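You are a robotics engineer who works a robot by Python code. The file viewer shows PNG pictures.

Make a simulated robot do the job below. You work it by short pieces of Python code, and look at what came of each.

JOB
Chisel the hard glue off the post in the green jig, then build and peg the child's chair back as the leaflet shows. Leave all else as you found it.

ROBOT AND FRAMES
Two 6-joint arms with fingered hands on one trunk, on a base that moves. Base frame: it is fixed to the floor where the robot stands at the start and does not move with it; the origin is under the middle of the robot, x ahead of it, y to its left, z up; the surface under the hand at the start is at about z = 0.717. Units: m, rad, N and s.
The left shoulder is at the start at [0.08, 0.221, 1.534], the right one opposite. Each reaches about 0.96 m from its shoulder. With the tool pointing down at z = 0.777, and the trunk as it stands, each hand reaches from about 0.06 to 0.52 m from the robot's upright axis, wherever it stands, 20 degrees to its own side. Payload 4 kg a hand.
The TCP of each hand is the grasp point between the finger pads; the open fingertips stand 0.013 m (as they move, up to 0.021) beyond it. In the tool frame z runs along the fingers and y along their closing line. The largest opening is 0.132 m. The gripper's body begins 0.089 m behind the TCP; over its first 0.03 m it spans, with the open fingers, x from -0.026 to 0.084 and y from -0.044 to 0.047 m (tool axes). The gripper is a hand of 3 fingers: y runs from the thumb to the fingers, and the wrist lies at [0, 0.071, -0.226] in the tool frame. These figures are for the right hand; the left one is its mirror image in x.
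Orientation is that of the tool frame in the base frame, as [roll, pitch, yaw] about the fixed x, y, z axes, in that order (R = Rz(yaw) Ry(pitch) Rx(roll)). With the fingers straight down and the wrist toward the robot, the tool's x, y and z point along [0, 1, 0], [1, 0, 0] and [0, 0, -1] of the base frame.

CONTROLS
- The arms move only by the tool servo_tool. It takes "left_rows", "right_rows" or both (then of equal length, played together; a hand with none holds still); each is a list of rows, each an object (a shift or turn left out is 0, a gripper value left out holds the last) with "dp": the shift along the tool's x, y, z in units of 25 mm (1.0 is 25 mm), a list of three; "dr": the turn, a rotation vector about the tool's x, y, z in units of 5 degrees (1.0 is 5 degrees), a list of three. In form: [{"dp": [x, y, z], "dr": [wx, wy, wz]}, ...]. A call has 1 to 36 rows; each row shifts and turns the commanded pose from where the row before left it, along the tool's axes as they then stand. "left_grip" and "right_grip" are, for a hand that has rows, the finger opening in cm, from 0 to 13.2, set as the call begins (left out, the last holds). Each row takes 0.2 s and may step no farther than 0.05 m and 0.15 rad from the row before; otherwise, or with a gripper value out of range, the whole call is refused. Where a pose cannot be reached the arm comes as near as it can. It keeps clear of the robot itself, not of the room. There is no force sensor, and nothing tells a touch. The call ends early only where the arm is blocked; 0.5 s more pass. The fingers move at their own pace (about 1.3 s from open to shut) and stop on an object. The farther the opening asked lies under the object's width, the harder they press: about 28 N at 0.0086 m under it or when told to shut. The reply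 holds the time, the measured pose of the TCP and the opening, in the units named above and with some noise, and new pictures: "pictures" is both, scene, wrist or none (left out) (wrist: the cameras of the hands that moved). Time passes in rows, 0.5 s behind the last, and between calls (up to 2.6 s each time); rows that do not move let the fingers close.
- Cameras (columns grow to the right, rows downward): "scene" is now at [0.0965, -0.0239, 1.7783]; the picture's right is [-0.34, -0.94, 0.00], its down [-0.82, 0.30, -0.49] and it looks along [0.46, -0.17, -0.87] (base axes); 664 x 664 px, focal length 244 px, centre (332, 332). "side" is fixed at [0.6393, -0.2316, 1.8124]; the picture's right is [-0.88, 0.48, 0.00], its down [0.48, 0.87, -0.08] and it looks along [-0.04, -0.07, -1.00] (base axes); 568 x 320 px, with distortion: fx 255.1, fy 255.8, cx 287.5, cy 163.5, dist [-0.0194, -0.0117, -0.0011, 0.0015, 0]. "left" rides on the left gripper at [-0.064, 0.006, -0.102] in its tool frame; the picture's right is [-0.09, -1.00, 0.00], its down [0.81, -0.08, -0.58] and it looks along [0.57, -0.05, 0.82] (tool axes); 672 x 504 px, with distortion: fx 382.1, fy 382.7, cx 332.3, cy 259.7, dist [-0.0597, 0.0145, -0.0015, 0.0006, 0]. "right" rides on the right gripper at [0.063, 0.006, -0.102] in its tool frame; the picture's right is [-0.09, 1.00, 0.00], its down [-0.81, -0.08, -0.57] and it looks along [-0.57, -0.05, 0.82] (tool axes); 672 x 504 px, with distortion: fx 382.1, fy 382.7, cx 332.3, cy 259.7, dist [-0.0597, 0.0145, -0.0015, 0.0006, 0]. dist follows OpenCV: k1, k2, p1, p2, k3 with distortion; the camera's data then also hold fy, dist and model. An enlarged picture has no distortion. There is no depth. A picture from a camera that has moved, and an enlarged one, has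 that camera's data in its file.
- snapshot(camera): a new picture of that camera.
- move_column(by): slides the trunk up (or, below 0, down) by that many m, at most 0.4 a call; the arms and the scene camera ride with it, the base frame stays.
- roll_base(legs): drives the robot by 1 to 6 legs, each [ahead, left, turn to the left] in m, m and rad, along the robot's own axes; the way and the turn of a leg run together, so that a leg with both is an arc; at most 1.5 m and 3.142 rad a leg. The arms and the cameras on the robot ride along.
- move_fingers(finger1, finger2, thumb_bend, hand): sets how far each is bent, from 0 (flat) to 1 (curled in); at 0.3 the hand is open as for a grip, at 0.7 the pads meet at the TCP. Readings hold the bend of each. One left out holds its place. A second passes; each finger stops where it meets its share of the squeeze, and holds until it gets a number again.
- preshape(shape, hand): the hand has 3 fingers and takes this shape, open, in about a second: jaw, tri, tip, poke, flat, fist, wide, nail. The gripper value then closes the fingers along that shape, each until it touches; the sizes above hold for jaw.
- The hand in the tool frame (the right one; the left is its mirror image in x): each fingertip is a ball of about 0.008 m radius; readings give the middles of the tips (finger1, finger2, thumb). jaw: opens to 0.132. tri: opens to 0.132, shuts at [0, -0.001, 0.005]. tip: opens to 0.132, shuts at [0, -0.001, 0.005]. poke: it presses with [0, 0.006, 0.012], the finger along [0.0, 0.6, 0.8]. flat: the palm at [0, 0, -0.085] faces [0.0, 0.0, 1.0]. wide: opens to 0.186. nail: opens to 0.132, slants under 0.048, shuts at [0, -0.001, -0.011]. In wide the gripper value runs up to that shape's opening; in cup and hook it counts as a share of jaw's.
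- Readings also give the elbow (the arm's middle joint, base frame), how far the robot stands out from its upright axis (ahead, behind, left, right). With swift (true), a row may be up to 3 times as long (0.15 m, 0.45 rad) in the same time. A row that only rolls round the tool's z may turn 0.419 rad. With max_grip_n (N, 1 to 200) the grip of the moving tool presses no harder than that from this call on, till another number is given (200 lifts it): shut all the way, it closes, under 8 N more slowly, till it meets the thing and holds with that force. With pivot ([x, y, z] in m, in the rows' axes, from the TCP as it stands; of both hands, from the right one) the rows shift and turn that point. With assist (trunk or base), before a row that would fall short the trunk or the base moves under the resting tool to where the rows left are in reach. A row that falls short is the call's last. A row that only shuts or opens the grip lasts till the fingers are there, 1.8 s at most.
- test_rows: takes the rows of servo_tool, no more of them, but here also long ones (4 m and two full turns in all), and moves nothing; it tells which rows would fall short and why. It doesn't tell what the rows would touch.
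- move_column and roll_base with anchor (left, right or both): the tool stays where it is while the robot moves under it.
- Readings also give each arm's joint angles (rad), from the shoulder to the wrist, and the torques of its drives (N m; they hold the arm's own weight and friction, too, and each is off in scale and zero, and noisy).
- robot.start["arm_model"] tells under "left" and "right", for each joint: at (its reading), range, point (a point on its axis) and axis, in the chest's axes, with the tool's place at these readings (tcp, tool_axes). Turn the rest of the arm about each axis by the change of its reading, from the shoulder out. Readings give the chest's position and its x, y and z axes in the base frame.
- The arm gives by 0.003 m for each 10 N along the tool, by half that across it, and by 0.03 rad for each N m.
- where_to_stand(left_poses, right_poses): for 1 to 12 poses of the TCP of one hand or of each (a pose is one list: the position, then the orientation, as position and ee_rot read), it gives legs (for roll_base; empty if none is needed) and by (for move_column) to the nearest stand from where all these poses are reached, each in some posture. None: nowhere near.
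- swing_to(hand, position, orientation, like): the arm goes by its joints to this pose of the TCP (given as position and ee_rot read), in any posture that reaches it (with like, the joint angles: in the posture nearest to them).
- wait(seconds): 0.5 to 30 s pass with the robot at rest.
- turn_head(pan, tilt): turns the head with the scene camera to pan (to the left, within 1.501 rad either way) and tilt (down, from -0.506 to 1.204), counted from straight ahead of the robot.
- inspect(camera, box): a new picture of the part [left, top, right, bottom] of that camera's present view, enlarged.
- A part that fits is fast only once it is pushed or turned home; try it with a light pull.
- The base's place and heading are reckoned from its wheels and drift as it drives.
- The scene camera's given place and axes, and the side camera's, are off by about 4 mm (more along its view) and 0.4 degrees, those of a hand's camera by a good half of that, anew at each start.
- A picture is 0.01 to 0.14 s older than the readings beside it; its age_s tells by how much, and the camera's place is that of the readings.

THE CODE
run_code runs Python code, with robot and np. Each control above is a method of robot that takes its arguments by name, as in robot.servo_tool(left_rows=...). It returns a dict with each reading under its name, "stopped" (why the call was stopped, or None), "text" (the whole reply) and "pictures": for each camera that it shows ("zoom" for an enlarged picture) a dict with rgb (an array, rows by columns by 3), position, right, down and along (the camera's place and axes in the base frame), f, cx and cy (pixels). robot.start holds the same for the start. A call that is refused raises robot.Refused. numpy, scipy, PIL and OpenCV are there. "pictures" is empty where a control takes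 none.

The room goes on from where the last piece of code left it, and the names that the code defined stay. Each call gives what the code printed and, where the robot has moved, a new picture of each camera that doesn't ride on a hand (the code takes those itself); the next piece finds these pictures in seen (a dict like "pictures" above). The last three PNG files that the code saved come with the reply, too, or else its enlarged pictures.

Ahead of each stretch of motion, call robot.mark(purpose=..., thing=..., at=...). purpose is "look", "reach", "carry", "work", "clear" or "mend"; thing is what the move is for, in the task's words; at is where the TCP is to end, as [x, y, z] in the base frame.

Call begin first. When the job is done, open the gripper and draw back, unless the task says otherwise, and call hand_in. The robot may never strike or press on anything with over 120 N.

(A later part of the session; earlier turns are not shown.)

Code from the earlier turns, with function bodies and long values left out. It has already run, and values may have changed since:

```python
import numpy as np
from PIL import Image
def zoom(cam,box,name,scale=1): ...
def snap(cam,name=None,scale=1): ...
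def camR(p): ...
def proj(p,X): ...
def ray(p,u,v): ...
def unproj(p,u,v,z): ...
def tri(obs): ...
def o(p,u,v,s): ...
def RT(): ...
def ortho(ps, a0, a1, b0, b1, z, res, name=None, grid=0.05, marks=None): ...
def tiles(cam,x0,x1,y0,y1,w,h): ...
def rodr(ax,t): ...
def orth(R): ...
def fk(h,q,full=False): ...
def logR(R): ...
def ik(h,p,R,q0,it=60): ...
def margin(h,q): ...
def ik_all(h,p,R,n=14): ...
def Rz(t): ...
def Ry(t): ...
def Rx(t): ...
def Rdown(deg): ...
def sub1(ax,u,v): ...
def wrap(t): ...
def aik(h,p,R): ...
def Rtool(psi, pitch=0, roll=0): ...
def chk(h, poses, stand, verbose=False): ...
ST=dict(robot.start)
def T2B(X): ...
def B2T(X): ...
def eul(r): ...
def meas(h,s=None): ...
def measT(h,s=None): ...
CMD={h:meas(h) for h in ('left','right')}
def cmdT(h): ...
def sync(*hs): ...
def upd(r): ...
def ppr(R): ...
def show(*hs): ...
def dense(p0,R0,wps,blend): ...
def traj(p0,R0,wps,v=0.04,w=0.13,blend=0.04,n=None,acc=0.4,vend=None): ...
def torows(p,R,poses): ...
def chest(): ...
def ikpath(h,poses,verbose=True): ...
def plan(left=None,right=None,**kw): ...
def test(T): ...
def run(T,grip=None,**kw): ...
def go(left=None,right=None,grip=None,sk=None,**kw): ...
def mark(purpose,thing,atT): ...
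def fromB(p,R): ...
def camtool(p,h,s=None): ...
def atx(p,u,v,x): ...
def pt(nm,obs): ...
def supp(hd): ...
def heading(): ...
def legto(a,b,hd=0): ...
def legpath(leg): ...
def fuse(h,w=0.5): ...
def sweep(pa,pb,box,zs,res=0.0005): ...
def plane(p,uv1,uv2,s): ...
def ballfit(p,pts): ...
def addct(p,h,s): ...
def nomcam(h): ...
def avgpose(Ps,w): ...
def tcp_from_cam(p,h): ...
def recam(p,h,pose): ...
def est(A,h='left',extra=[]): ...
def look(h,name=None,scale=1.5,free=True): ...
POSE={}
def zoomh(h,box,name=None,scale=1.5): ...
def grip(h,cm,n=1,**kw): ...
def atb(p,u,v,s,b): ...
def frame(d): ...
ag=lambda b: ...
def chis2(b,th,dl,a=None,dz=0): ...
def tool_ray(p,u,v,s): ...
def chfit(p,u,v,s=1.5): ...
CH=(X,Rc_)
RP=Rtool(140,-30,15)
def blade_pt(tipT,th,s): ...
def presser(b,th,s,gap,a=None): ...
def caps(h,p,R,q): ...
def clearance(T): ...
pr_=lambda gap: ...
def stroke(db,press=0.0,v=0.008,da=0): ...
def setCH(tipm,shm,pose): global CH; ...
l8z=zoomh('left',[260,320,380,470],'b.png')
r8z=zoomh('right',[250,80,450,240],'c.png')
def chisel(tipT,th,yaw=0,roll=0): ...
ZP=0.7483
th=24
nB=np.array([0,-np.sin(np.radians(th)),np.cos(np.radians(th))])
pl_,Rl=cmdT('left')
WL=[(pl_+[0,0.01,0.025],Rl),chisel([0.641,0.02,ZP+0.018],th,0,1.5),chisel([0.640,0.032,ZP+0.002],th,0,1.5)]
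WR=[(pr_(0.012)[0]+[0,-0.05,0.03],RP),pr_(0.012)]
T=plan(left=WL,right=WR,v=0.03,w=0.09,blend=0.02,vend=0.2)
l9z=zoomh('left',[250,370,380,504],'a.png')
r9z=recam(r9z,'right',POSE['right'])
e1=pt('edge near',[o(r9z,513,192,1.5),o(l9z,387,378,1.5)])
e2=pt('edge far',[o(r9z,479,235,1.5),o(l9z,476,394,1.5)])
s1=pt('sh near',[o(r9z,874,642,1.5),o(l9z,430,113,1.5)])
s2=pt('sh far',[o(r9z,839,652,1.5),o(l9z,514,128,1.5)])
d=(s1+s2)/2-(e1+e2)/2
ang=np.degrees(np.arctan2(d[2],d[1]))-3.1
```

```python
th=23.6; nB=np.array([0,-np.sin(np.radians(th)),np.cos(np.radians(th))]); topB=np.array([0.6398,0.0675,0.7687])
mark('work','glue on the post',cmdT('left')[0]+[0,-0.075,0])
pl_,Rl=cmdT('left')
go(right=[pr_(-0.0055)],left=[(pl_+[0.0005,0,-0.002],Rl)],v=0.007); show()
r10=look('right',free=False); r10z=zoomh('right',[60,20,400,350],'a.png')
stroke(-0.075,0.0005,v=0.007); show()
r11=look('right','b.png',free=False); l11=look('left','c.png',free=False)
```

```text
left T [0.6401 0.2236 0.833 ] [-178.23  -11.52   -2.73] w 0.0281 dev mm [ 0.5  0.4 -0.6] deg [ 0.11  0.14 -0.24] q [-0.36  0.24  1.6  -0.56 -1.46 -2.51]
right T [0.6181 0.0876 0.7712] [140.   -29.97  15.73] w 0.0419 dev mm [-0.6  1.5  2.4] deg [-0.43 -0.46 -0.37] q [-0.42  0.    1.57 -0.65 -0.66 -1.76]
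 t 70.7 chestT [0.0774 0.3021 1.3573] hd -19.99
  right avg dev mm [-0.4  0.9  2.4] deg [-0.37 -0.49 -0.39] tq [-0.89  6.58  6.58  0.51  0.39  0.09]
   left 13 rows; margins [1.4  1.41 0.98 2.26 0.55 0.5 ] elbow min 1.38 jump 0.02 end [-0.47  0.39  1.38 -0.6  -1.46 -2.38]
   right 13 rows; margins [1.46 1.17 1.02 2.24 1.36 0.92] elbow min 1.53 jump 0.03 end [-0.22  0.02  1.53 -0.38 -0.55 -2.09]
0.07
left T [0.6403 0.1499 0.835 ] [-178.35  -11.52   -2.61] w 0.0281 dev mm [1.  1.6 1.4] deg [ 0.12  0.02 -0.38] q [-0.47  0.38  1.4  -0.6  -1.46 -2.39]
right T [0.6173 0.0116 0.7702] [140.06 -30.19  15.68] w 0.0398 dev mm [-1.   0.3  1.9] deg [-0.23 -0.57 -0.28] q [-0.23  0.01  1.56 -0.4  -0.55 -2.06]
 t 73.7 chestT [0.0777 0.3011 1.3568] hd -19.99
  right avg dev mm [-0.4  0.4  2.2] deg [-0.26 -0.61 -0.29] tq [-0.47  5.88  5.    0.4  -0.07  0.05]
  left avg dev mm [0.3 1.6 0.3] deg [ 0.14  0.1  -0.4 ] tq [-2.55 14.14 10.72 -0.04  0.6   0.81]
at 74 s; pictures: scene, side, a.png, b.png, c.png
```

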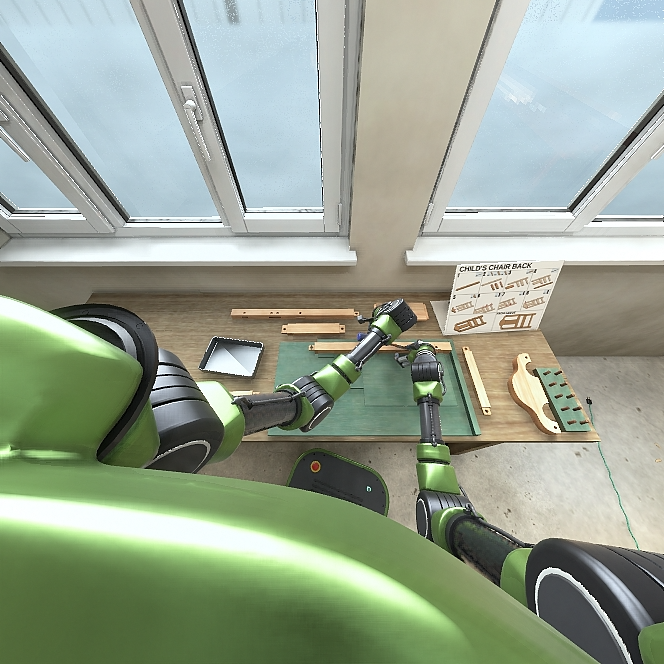

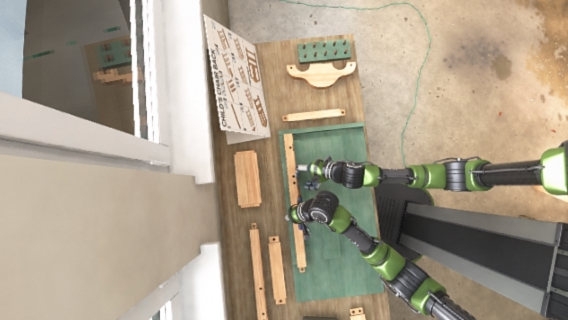

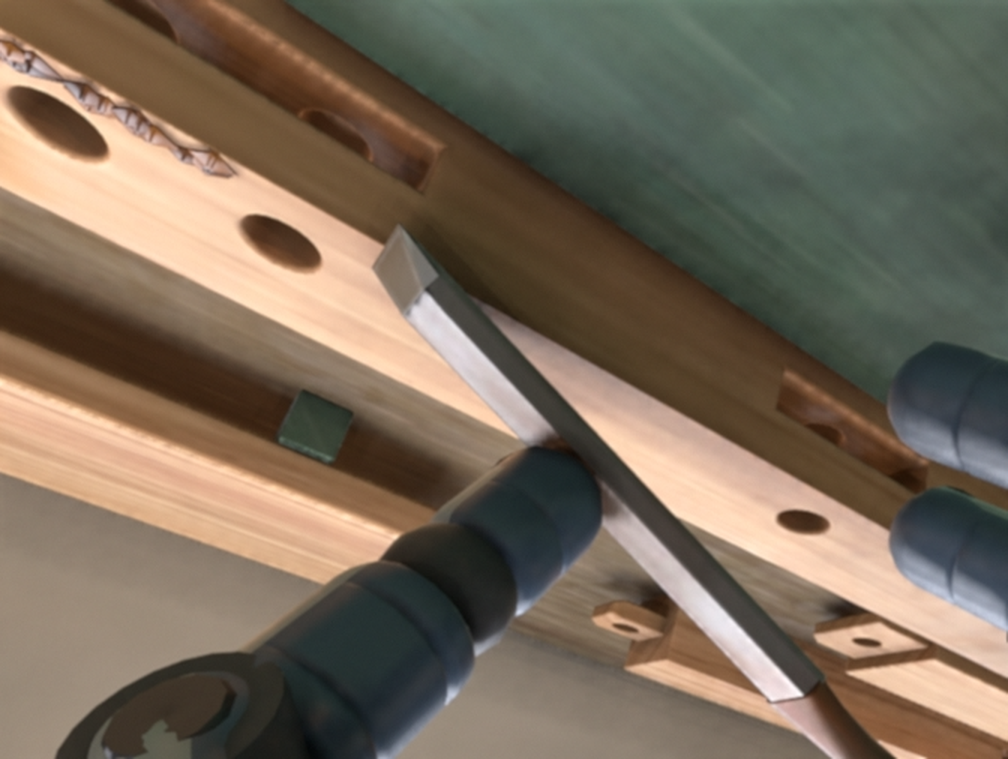

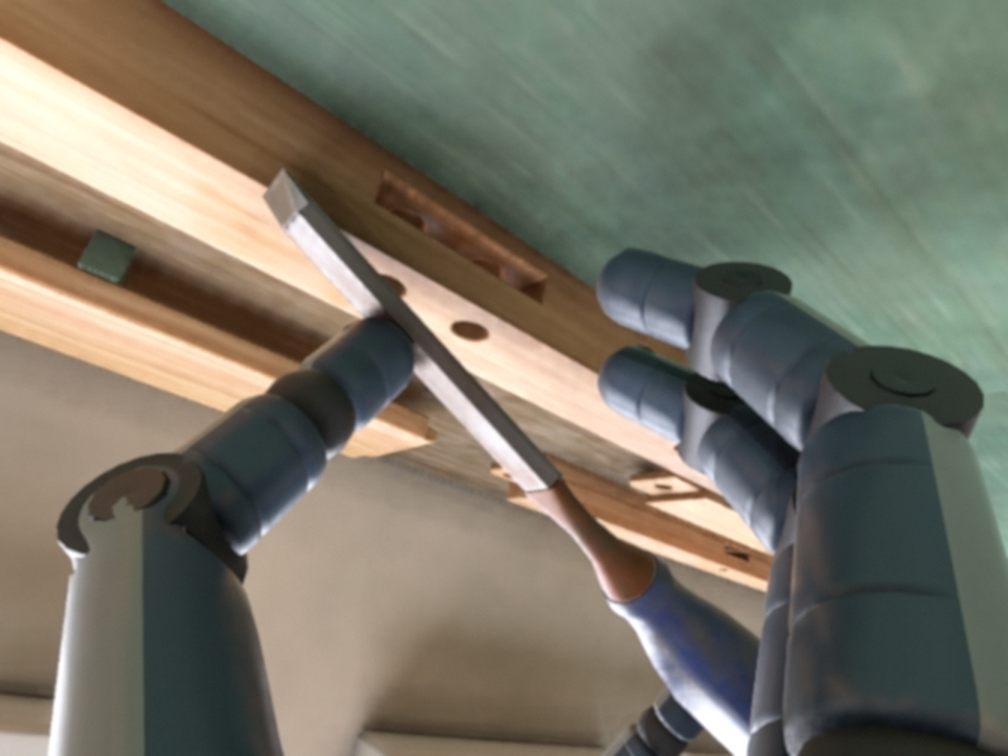

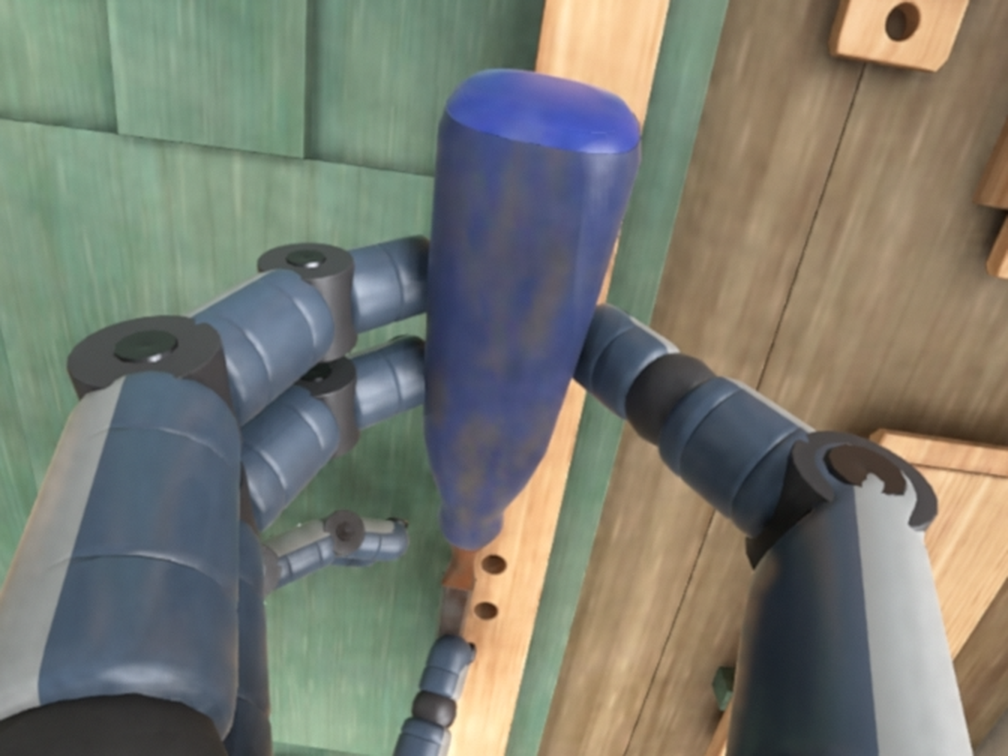

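```python
r11z=zoomh('right',[140,90,380,260],'a.png'); r11y=zoomh('right',[150,95,250,170],'b.png'); l11z=zoomh('left',[250,350,380,504],'c.png')
```

```text
at 74 s; pictures: a.png, b.png, c.png
```

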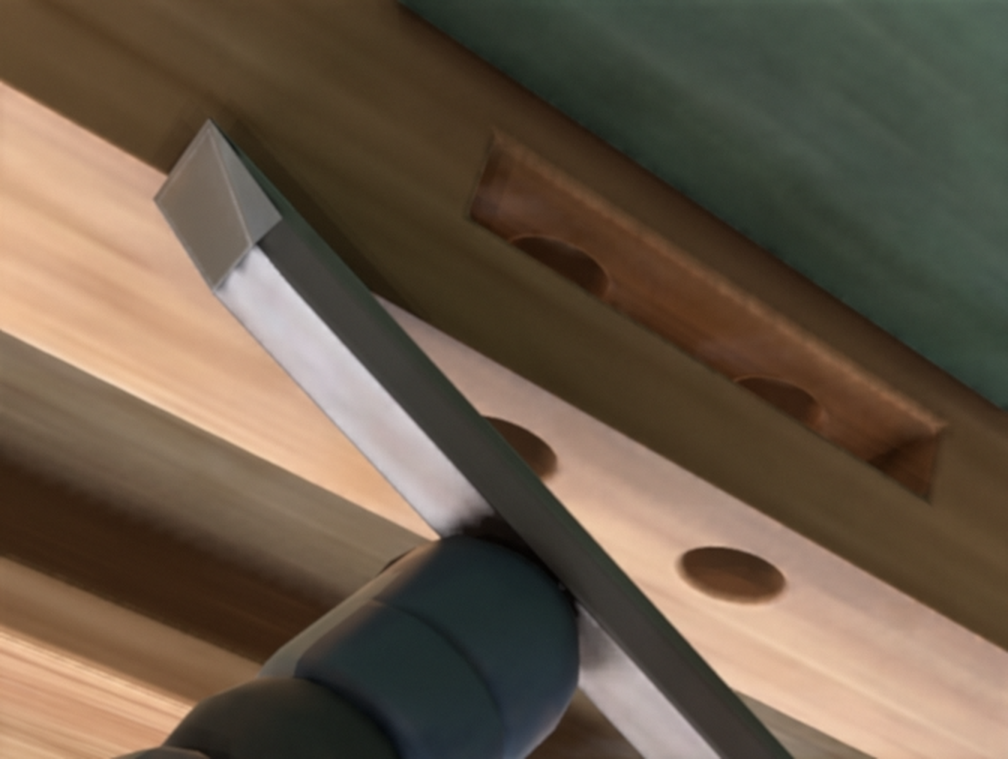

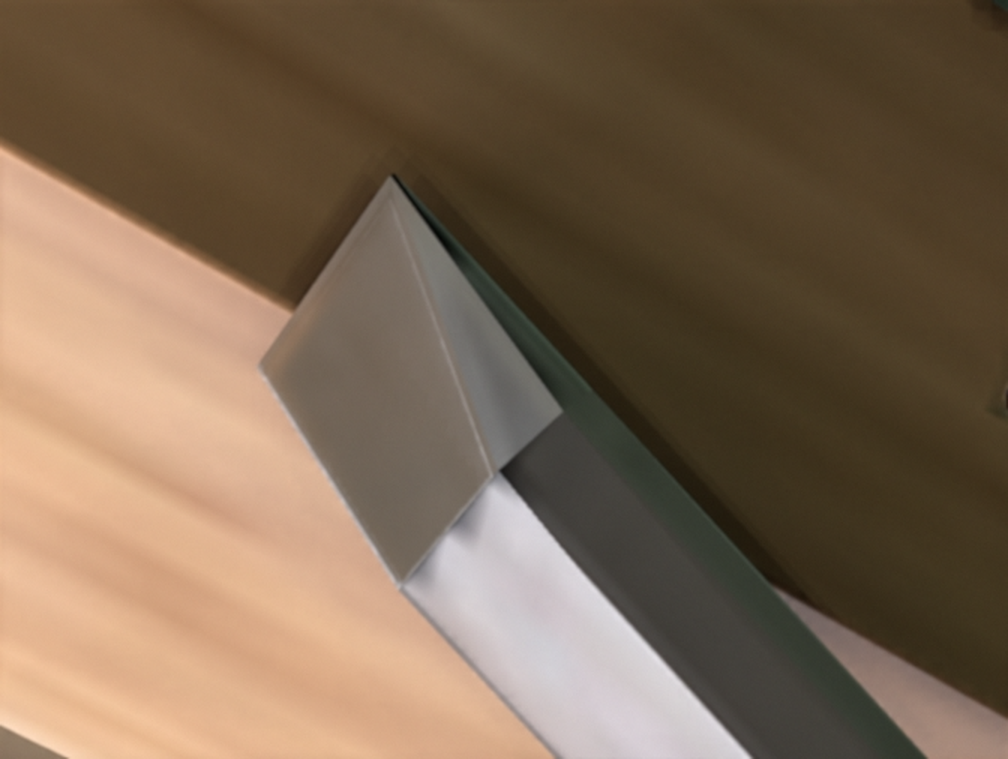

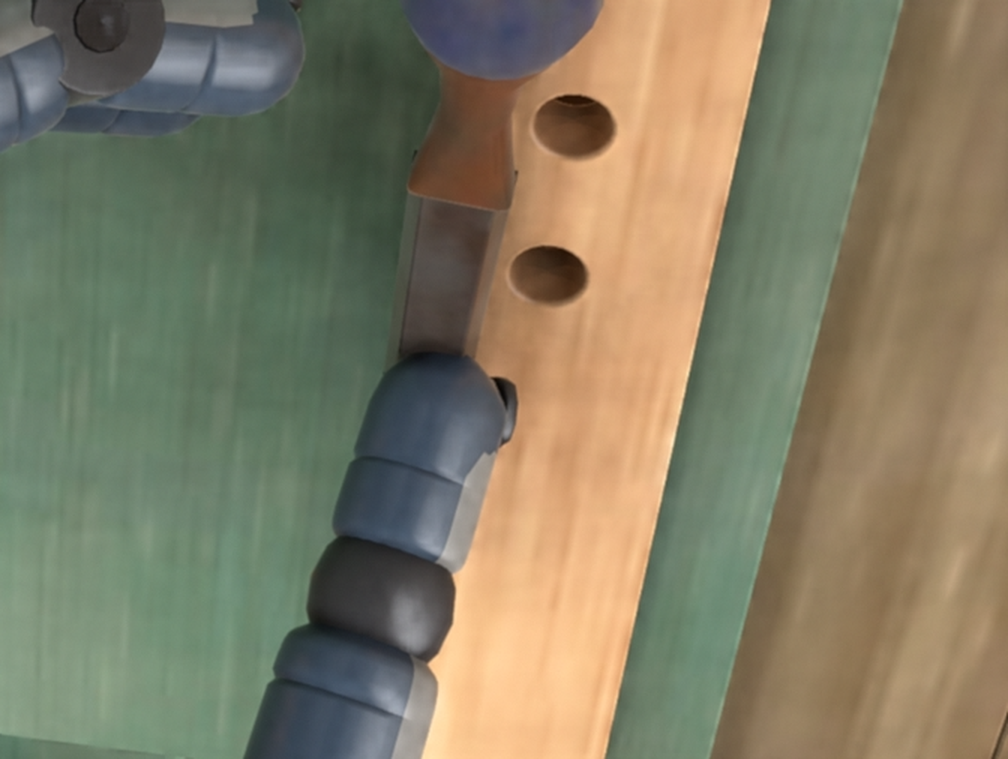

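```python
mark('work','glue on the post',cmdT('left')[0]+[0.002,-0.113,0])
stroke(-0.052,0.0,v=0.009,da=0.0025); show()
r12=look('right',free=False); r12z=zoomh('right',[40,20,340,245],'a.png'); l12=look('left',free=False); l12z=zoomh('left',[250,350,380,504],'b.png')
```

```text
left 8 rows; margins [1.34 1.55 1.16 2.24 0.55 0.63] elbow min 1.19 jump 0.03 end [-0.53  0.51  1.19 -0.62 -1.43 -2.29]
   right 8 rows; margins [1.65 1.17 1.03 2.49 1.46 0.68] elbow min 1.50 jump 0.04 end [-0.09  0.06  1.5  -0.18 -0.51 -2.32]
0.07
left T [0.6422 0.0969 0.8331] [-178.23  -11.52   -2.61] w 0.0281 dev mm [ 0.7  0.7 -0.5] deg [ 0.12  0.02 -0.26] q [-0.53  0.5   1.21 -0.62 -1.44 -2.3 ]
right T [ 0.6202 -0.0414  0.7711] [140.06 -30.19  15.68] w 0.0394 dev mm [-0.3 -0.7  2.8] deg [-0.23 -0.57 -0.28] q [-0.1   0.04  1.52 -0.19 -0.51 -2.31]
 t 75.7 chestT [0.0779 0.3007 1.3568] hd -19.99
  right avg dev mm [-0.3 -1.1  2.6] deg [-0.24 -0.57 -0.28] tq [-0.55  6.44  4.94  0.21 -0.32 -0.02]
  left avg dev mm [ 0.4  0.8 -0.4] deg [ 0.16  0.06 -0.35] tq [-0.92 15.81 11.24 -0.15  0.65  0.68]
at 76 s; pictures: scene, side, a.png, b.png
```

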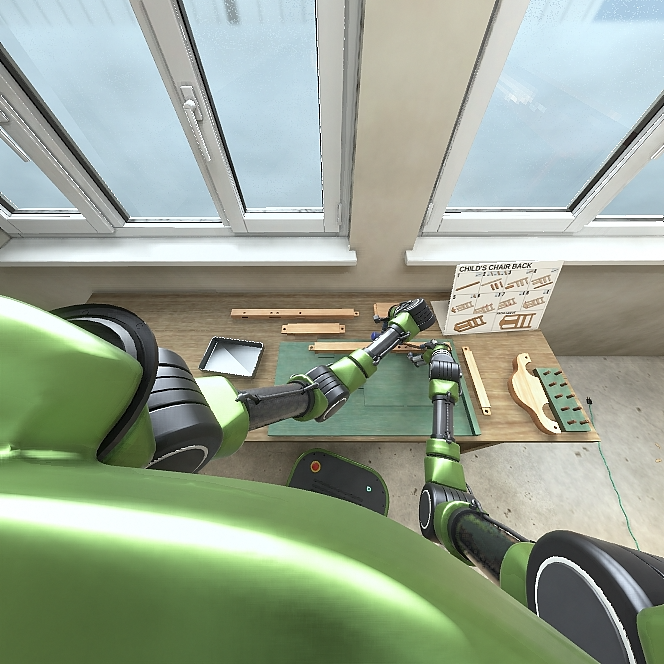

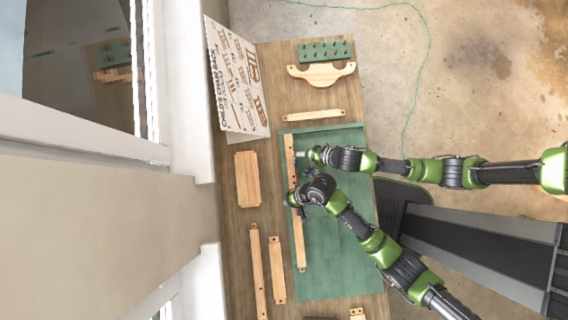

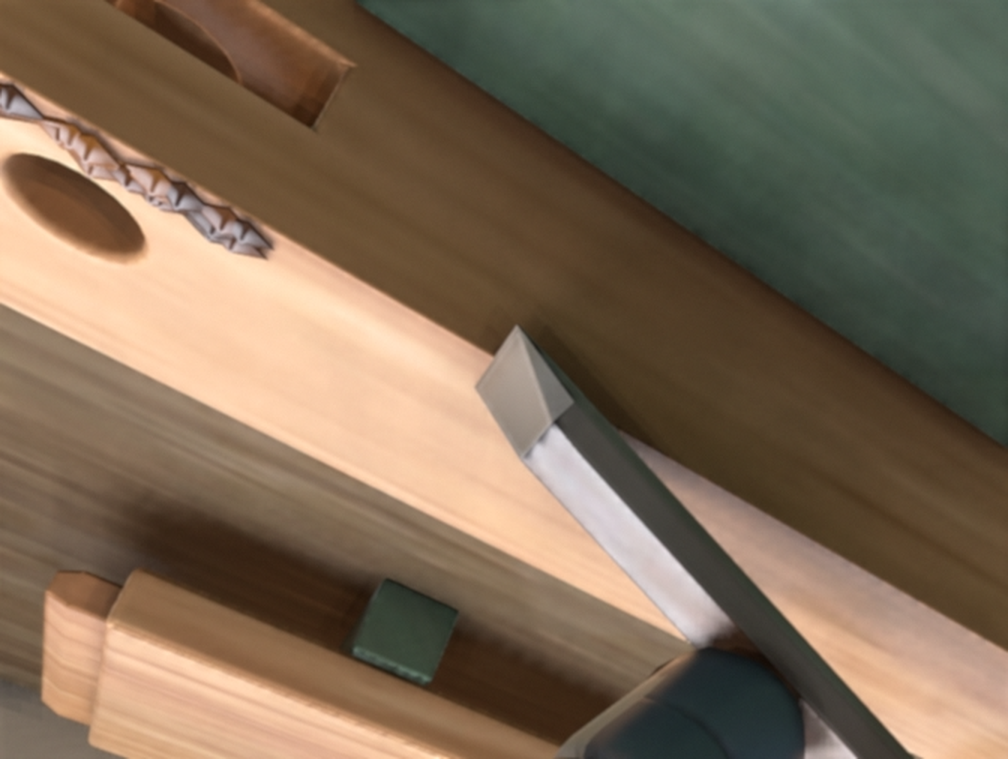

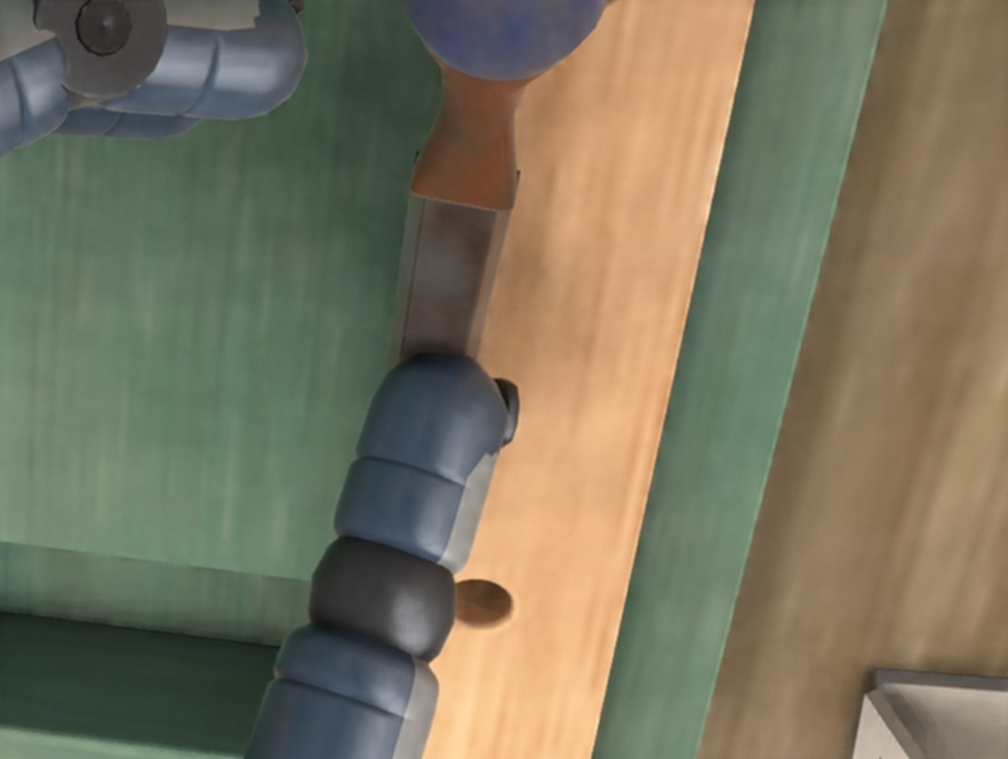

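```python
stroke(-0.064,0.0,v=0.007,da=0.0); show()
r13=look('right',free=False); r13z=zoomh('right',[100,60,420,300],'a.png'); l13=look('left','b.png',free=False)
```

```text
left 11 rows; margins [1.27 1.47 0.85 2.21 0.57 0.72] elbow min 0.88 jump 0.04 end [-0.59  0.69  0.88 -0.65 -1.37 -2.16]
   right 11 rows; margins [1.78 1.21 1.07 2.7  1.5  0.37] elbow min 1.43 jump 0.03 end [ 0.05  0.11  1.43  0.09 -0.49 -2.63]
0.07
left T [0.6407 0.0324 0.8334] [-178.35  -11.52   -2.61] w 0.0281 dev mm [-0.5  0.2 -0.2] deg [ 0.12  0.02 -0.38] q [-0.6   0.69  0.9  -0.65 -1.38 -2.17]
right T [ 0.6183 -0.1041  0.7716] [139.94 -30.19  15.56] w 0.0399 dev mm [-2.   0.5  3.3] deg [-0.16 -0.5  -0.34] q [ 0.05  0.09  1.46  0.08 -0.49 -2.62]
 t 78.4 chestT [0.0781 0.3019 1.3565] hd -19.99
  right avg dev mm [-1.4 -0.2  2.9] deg [-0.21 -0.51 -0.33] tq [-1.28  8.15  5.84  0.3  -0.1   0.13]
  left avg dev mm [ 0.1  0.2 -0.3] deg [ 0.15  0.05 -0.41] tq [-2.27 17.48 11.13 -0.18  0.53  0.78]
at 78 s; pictures: scene, side, a.png, b.png
```

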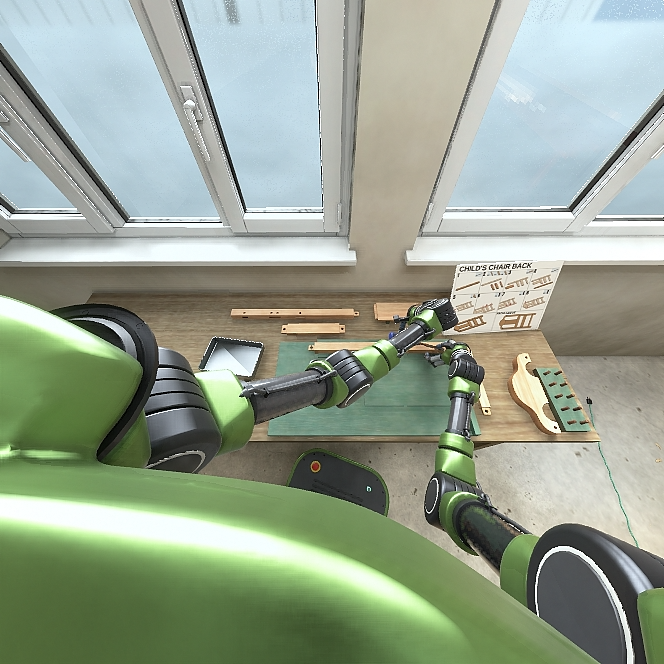

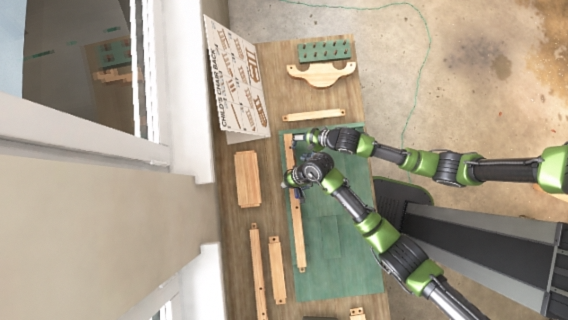

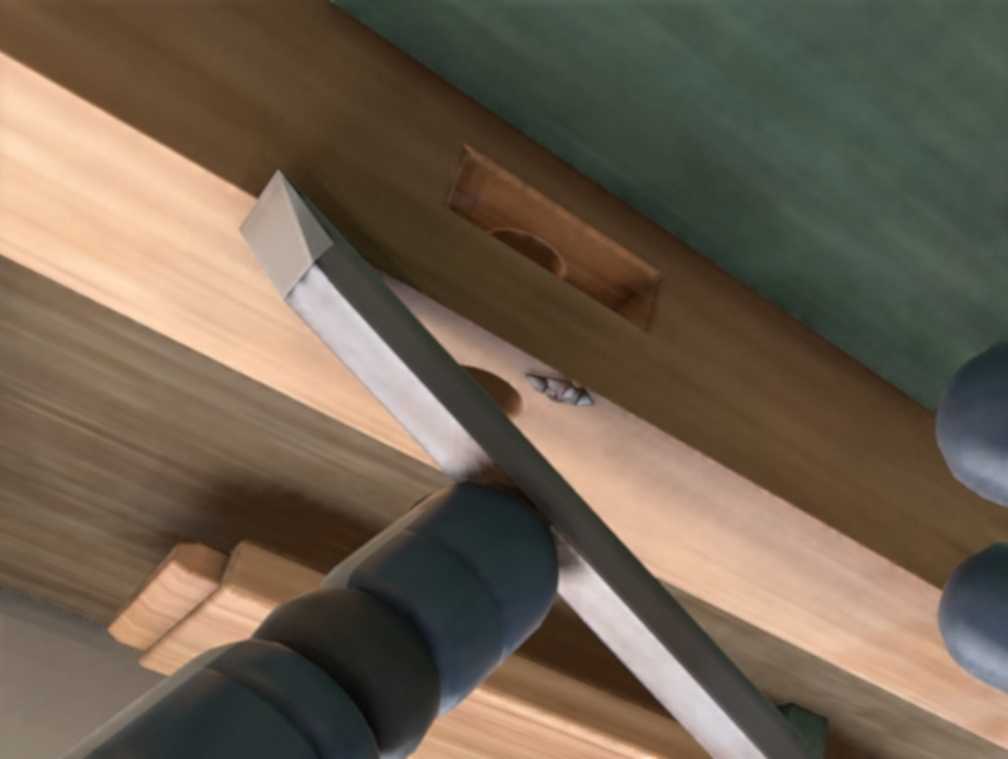

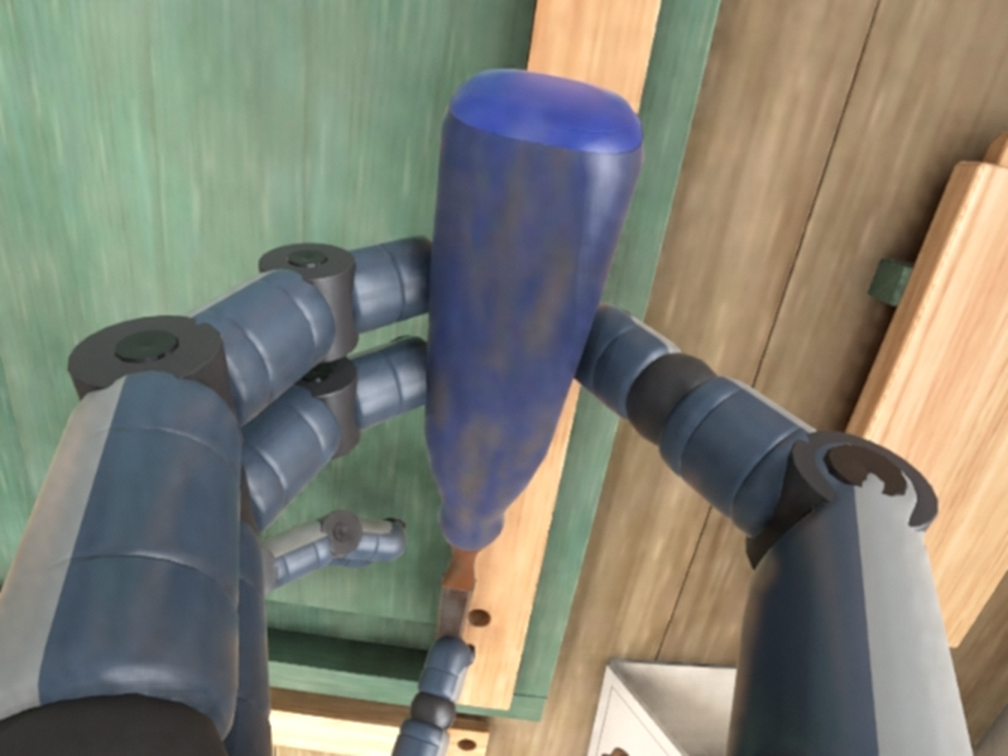

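```python
print([B2T(unproj(*o(r13z,u,v,1.5),0.7483)) for u,v in ((528,376),(594,402),(240,229))])
mark('work','glue on the post',cmdT('left')[0]+[0,0.02,0])
stroke(0.060,-0.004,v=0.015)
stroke(-0.042,0.005,v=0.006); show()
r14=look('right',free=False); r14z=zoomh('right',[100,60,420,300],'a.png')
```

```text
[array([ 0.6421, -0.1255,  0.7483]), array([ 0.6402, -0.1175,  0.7483]), array([ 0.644 , -0.1587,  0.7483])]
   left 6 rows; margins [1.28 1.49 0.88 2.21 0.57 0.72] elbow min 0.91 jump 0.07 end [-0.53  0.52  1.18 -0.63 -1.43 -2.28]
   right 6 rows; margins [1.79 1.21 1.06 2.72 1.49 0.39] elbow min 1.44 jump 0.06 end [-0.08  0.06  1.51 -0.14 -0.52 -2.36]
0.07
   left 9 rows; margins [1.29 1.53 0.95 2.22 0.57 0.72] elbow min 0.98 jump 0.03 end [-0.58  0.64  0.98 -0.64 -1.4  -2.2 ]
   right 9 rows; margins [1.8  1.21 1.06 2.72 1.49 0.45] elbow min 1.45 jump 0.03 end [ 0.02  0.09  1.45  0.02 -0.49 -2.55]
0.07
left T [0.6413 0.0498 0.8325] [-178.23  -11.4    -2.61] w 0.0281 dev mm [ 0.1 -0.4 -1.1] deg [ 0.    0.02 -0.26] q [-0.58  0.63  1.   -0.64 -1.4  -2.21]
right T [ 0.618  -0.0871  0.7707] [139.94 -30.14  15.62] w 0.0398 dev mm [-2.4 -0.9  3.3] deg [-0.24 -0.5  -0.37] q [ 0.02  0.08  1.48  0.   -0.49 -2.53]
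 t 82.5 chestT [0.0779 0.3022 1.3565] hd -19.99
  right avg dev mm [-2.3 -1.2  2.9] deg [-0.25 -0.54 -0.33] tq [-0.53  6.57  4.49  0.11 -0.53 -0.02]
at 82 s; pictures: scene, side, a.png
```

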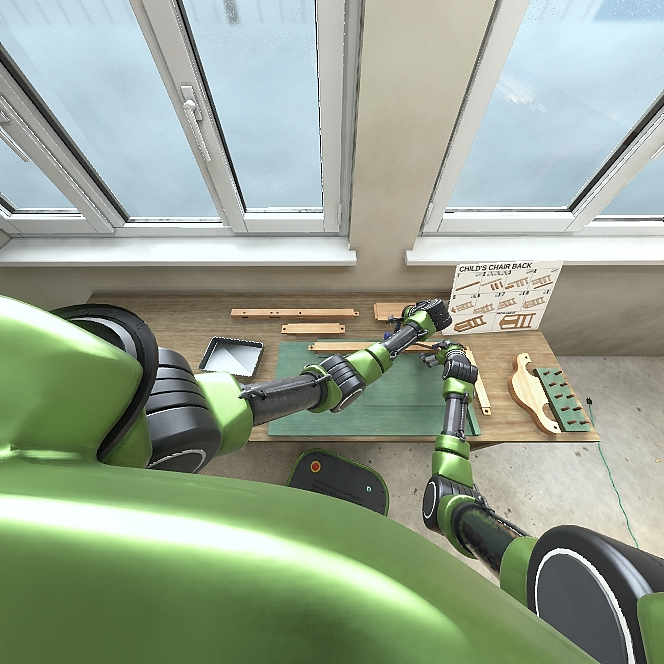

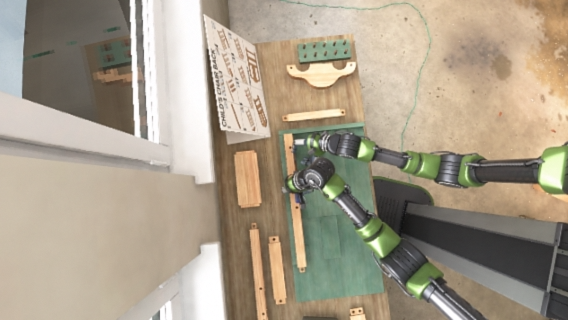

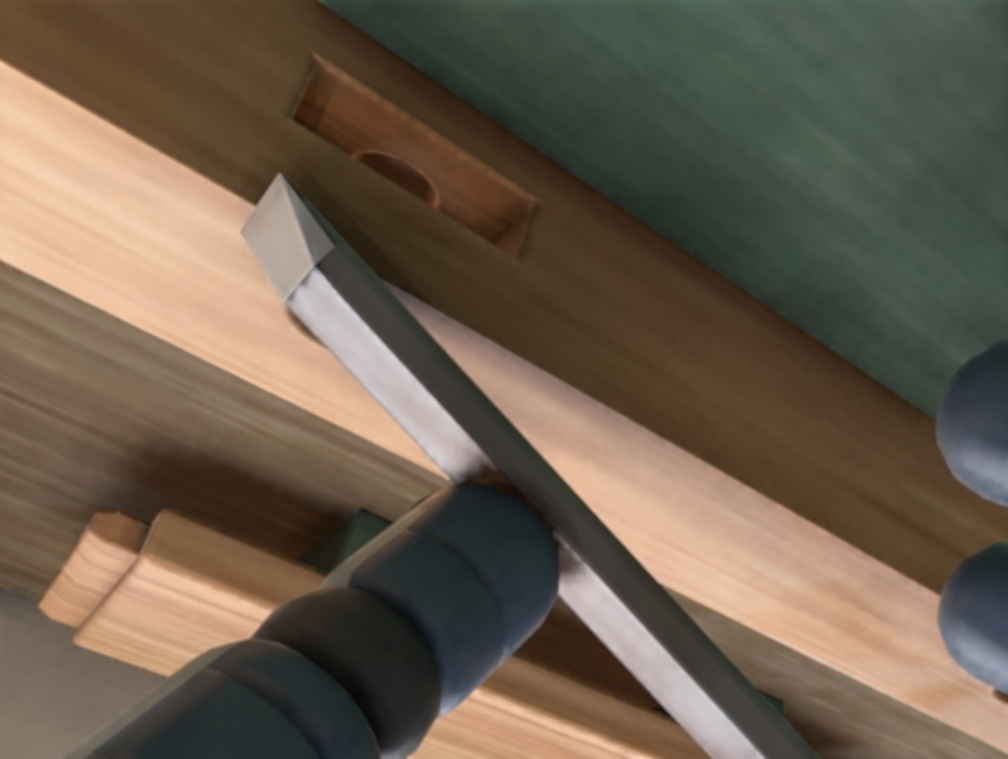

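```python
l14=look('left',free=False); l14z=zoomh('left',[250,350,380,504])
def chome(dz,roll):
    R=frame(np.array([0.012,1,0]))@Rx(np.radians(roll))@CH[1].T
    return np.array([0.7655,0.844,0.7165+dz])-R@CH[0],R
for rl in (0,-4,4): print(chome(0,rl)[0],ppr(chome(0,rl)[1]))
pl_,Rl=cmdT('left'); pr2,Rr=cmdT('right')
hp,hR=chome(0,-4)
WL=[(pl_+[0,0.02,0.012],Rl),([0.635,0.36,0.865],Rtool(-170,-3,-4)),([0.61,0.50,0.865],Rtool(-105,5,-10)),([0.68,0.59,0.82],Rtool(-40,12,-19)),(hp+[-0.008,0,0.04],Rtool(ppr(hR)[0],13,-17))]
WR=[(pr2+nB*0.04,Rr),([0.56,-0.2,0.83],Rtool(115,-10,5)),([0.533,-0.261,0.80],Rtool(90,0,0))]
T=plan(left=WL,right=WR,blend=0.05,acc=0.3)
T['right']=plan(right=WR,blend=0.04,acc=0.4,v=0.025,w=0.08)['right']; T['right']+= [T['right'][-1]]*(len(T['left'])-len(T['right']))
test(T); print(clearance(T))
print([np.round(B2T(p+R@CH[0]),3).tolist() for p,R in T['left'][:4]],[np.round(B2T(p),3).tolist() for p,R in T['right'][:4]])
```

```text
left avg dev mm [-0.8  0.  -0.6] deg [ 0.06  0.05 -0.34] tq [-1.59 17.08 11.04 -0.17  0.63  0.73]
[0.7638 0.6346 0.7166] [ 1.6923 12.5285 -4.9768]
[0.7638 0.6346 0.7167] [ 2.5732 12.3316 -9.0679]
[0.7639 0.6346 0.7166] [ 0.7986 12.6634 -0.8805]
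   left 34 rows; margins [1.3  1.14 0.52 2.23 0.06 0.39] elbow min 1.05 jump 0.15 end [ 0.54  0.46  1.07 -0.28 -1.9  -0.13]
   right 34 rows; margins [1.71 1.25 0.96 2.25 0.67 0.41] elbow min 1.27 jump 0.09 end [ 0.16  0.41  1.27 -0.61 -1.33 -2.04]
  test: every row is in reach
left fingertips at the last pose, as now bent (base frame): [[0.957, 0.274, 0.754], [0.966, 0.296, 0.761], [0.925, 0.301, 0.747]]
right fingertips at the last pose, as now bent (base frame): [[0.388, -0.414, 0.796], [0.41, -0.423, 0.796], [0.377, -0.471, 0.797]]
[0.081 0.105 0.13  0.163 0.2   0.24  0.279 0.319 0.346 0.356 0.363 0.37  0.378 0.387 0.396 0.402 0.405 0.407 0.408 0.409 0.411 0.413 0.415 0.417 0.42  0.423
 0.427 0.432 0.438 0.445 0.453 0.463 0.47  0.474]
[[0.642, -0.131, 0.754], [0.643, -0.11, 0.762], [0.645, -0.076, 0.768], [0.648, -0.039, 0.774]] [[0.62, -0.09, 0.776], [0.62, -0.098, 0.794], [0.613, -0.114, 0.807], [0.605, -0.128, 0.811]]
at 82 s; pictures: scene, side, 266_zoom.png
```

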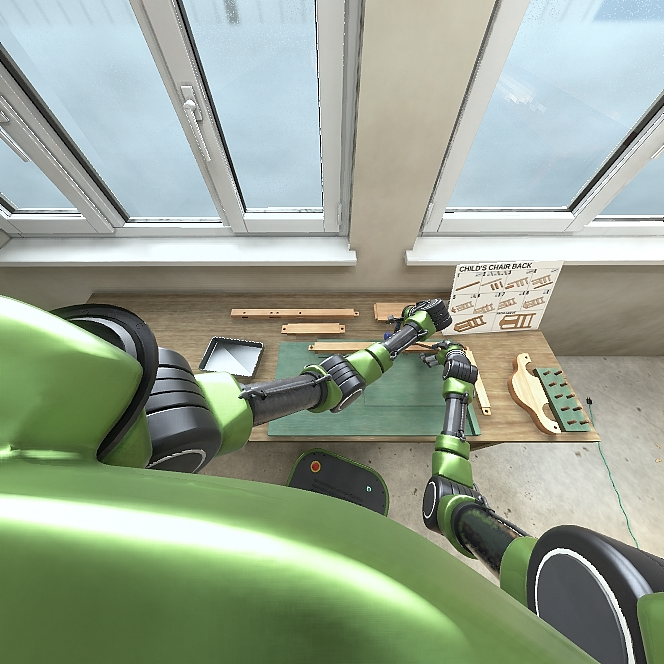

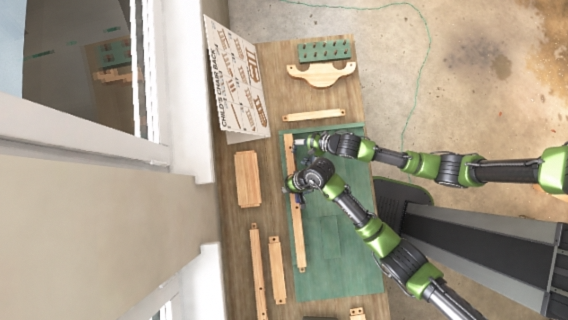

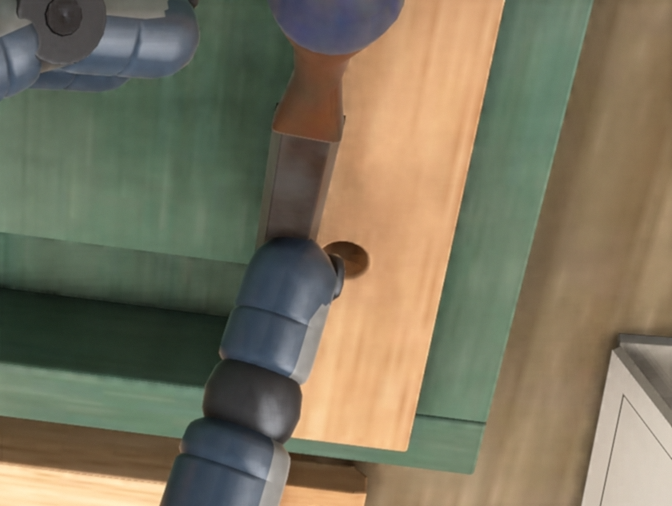

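```python
WL[-1]=(hp+[-0.008,0,0.045],Rtool(ppr(hR)[0],13,-17))
TL=plan(left=WL,blend=0.05,acc=0.3)['left']; TL=[CMD['left']]+TL
TR=plan(right=WR,blend=0.04,acc=0.4,v=0.025,w=0.08)['right']; TR+=[TR[-1]]*(len(TL)-len(TR))
mark('carry','chisel',hp+[0,0,0.005])
run({'left':TL,'right':TR}); show()
l15=look('left','a.png'); r15=look('right','b.png')
Cg=tiles('scene',350,450,335,350,42,42); Sg=tiles('side',280,300,130,230,60,34)
A=ortho(Cg,0.615,0.685,-0.2,0.2,0.748,0.00025,grid=0); B_=ortho(Sg,0.615,0.685,-0.2,0.2,0.748,0.00025,grid=0)
Image.fromarray(np.vstack([A,B_])).save('c.png')
```

```text
left T [0.7559 0.6349 0.7606] [  2.59  13.01 -17.05] w 0.0282 dev mm [ 0.1  0.3 -1.1] deg [ 0.01 -0.05  0.01] q [ 0.54  0.45  1.11 -0.28 -1.92 -0.14]
right T [ 0.5296 -0.2589  0.8013] [89.8   0.11  0.32] w 0.0393 dev mm [-3.4  2.1  1.3] deg [-0.32  0.12 -0.2 ] q [ 0.16  0.39  1.31 -0.62 -1.35 -2.05]
 t 89.9 chestT [0.0794 0.3011 1.3577] hd -19.99
  left avg dev mm [-0.7 -0.3 -0.2] deg [ 0.05 -0.08 -0.02] tq [-0.22 12.71  9.81 -0.24 -0.2   0.16]
  right avg dev mm [-3.4  2.4  1.1] deg [-0.3   0.1  -0.21] tq [ 0.77 16.16  8.35 -0.42  0.37  0.04]
at 90 s; pictures: scene, side, a.png, b.png, c.png
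```

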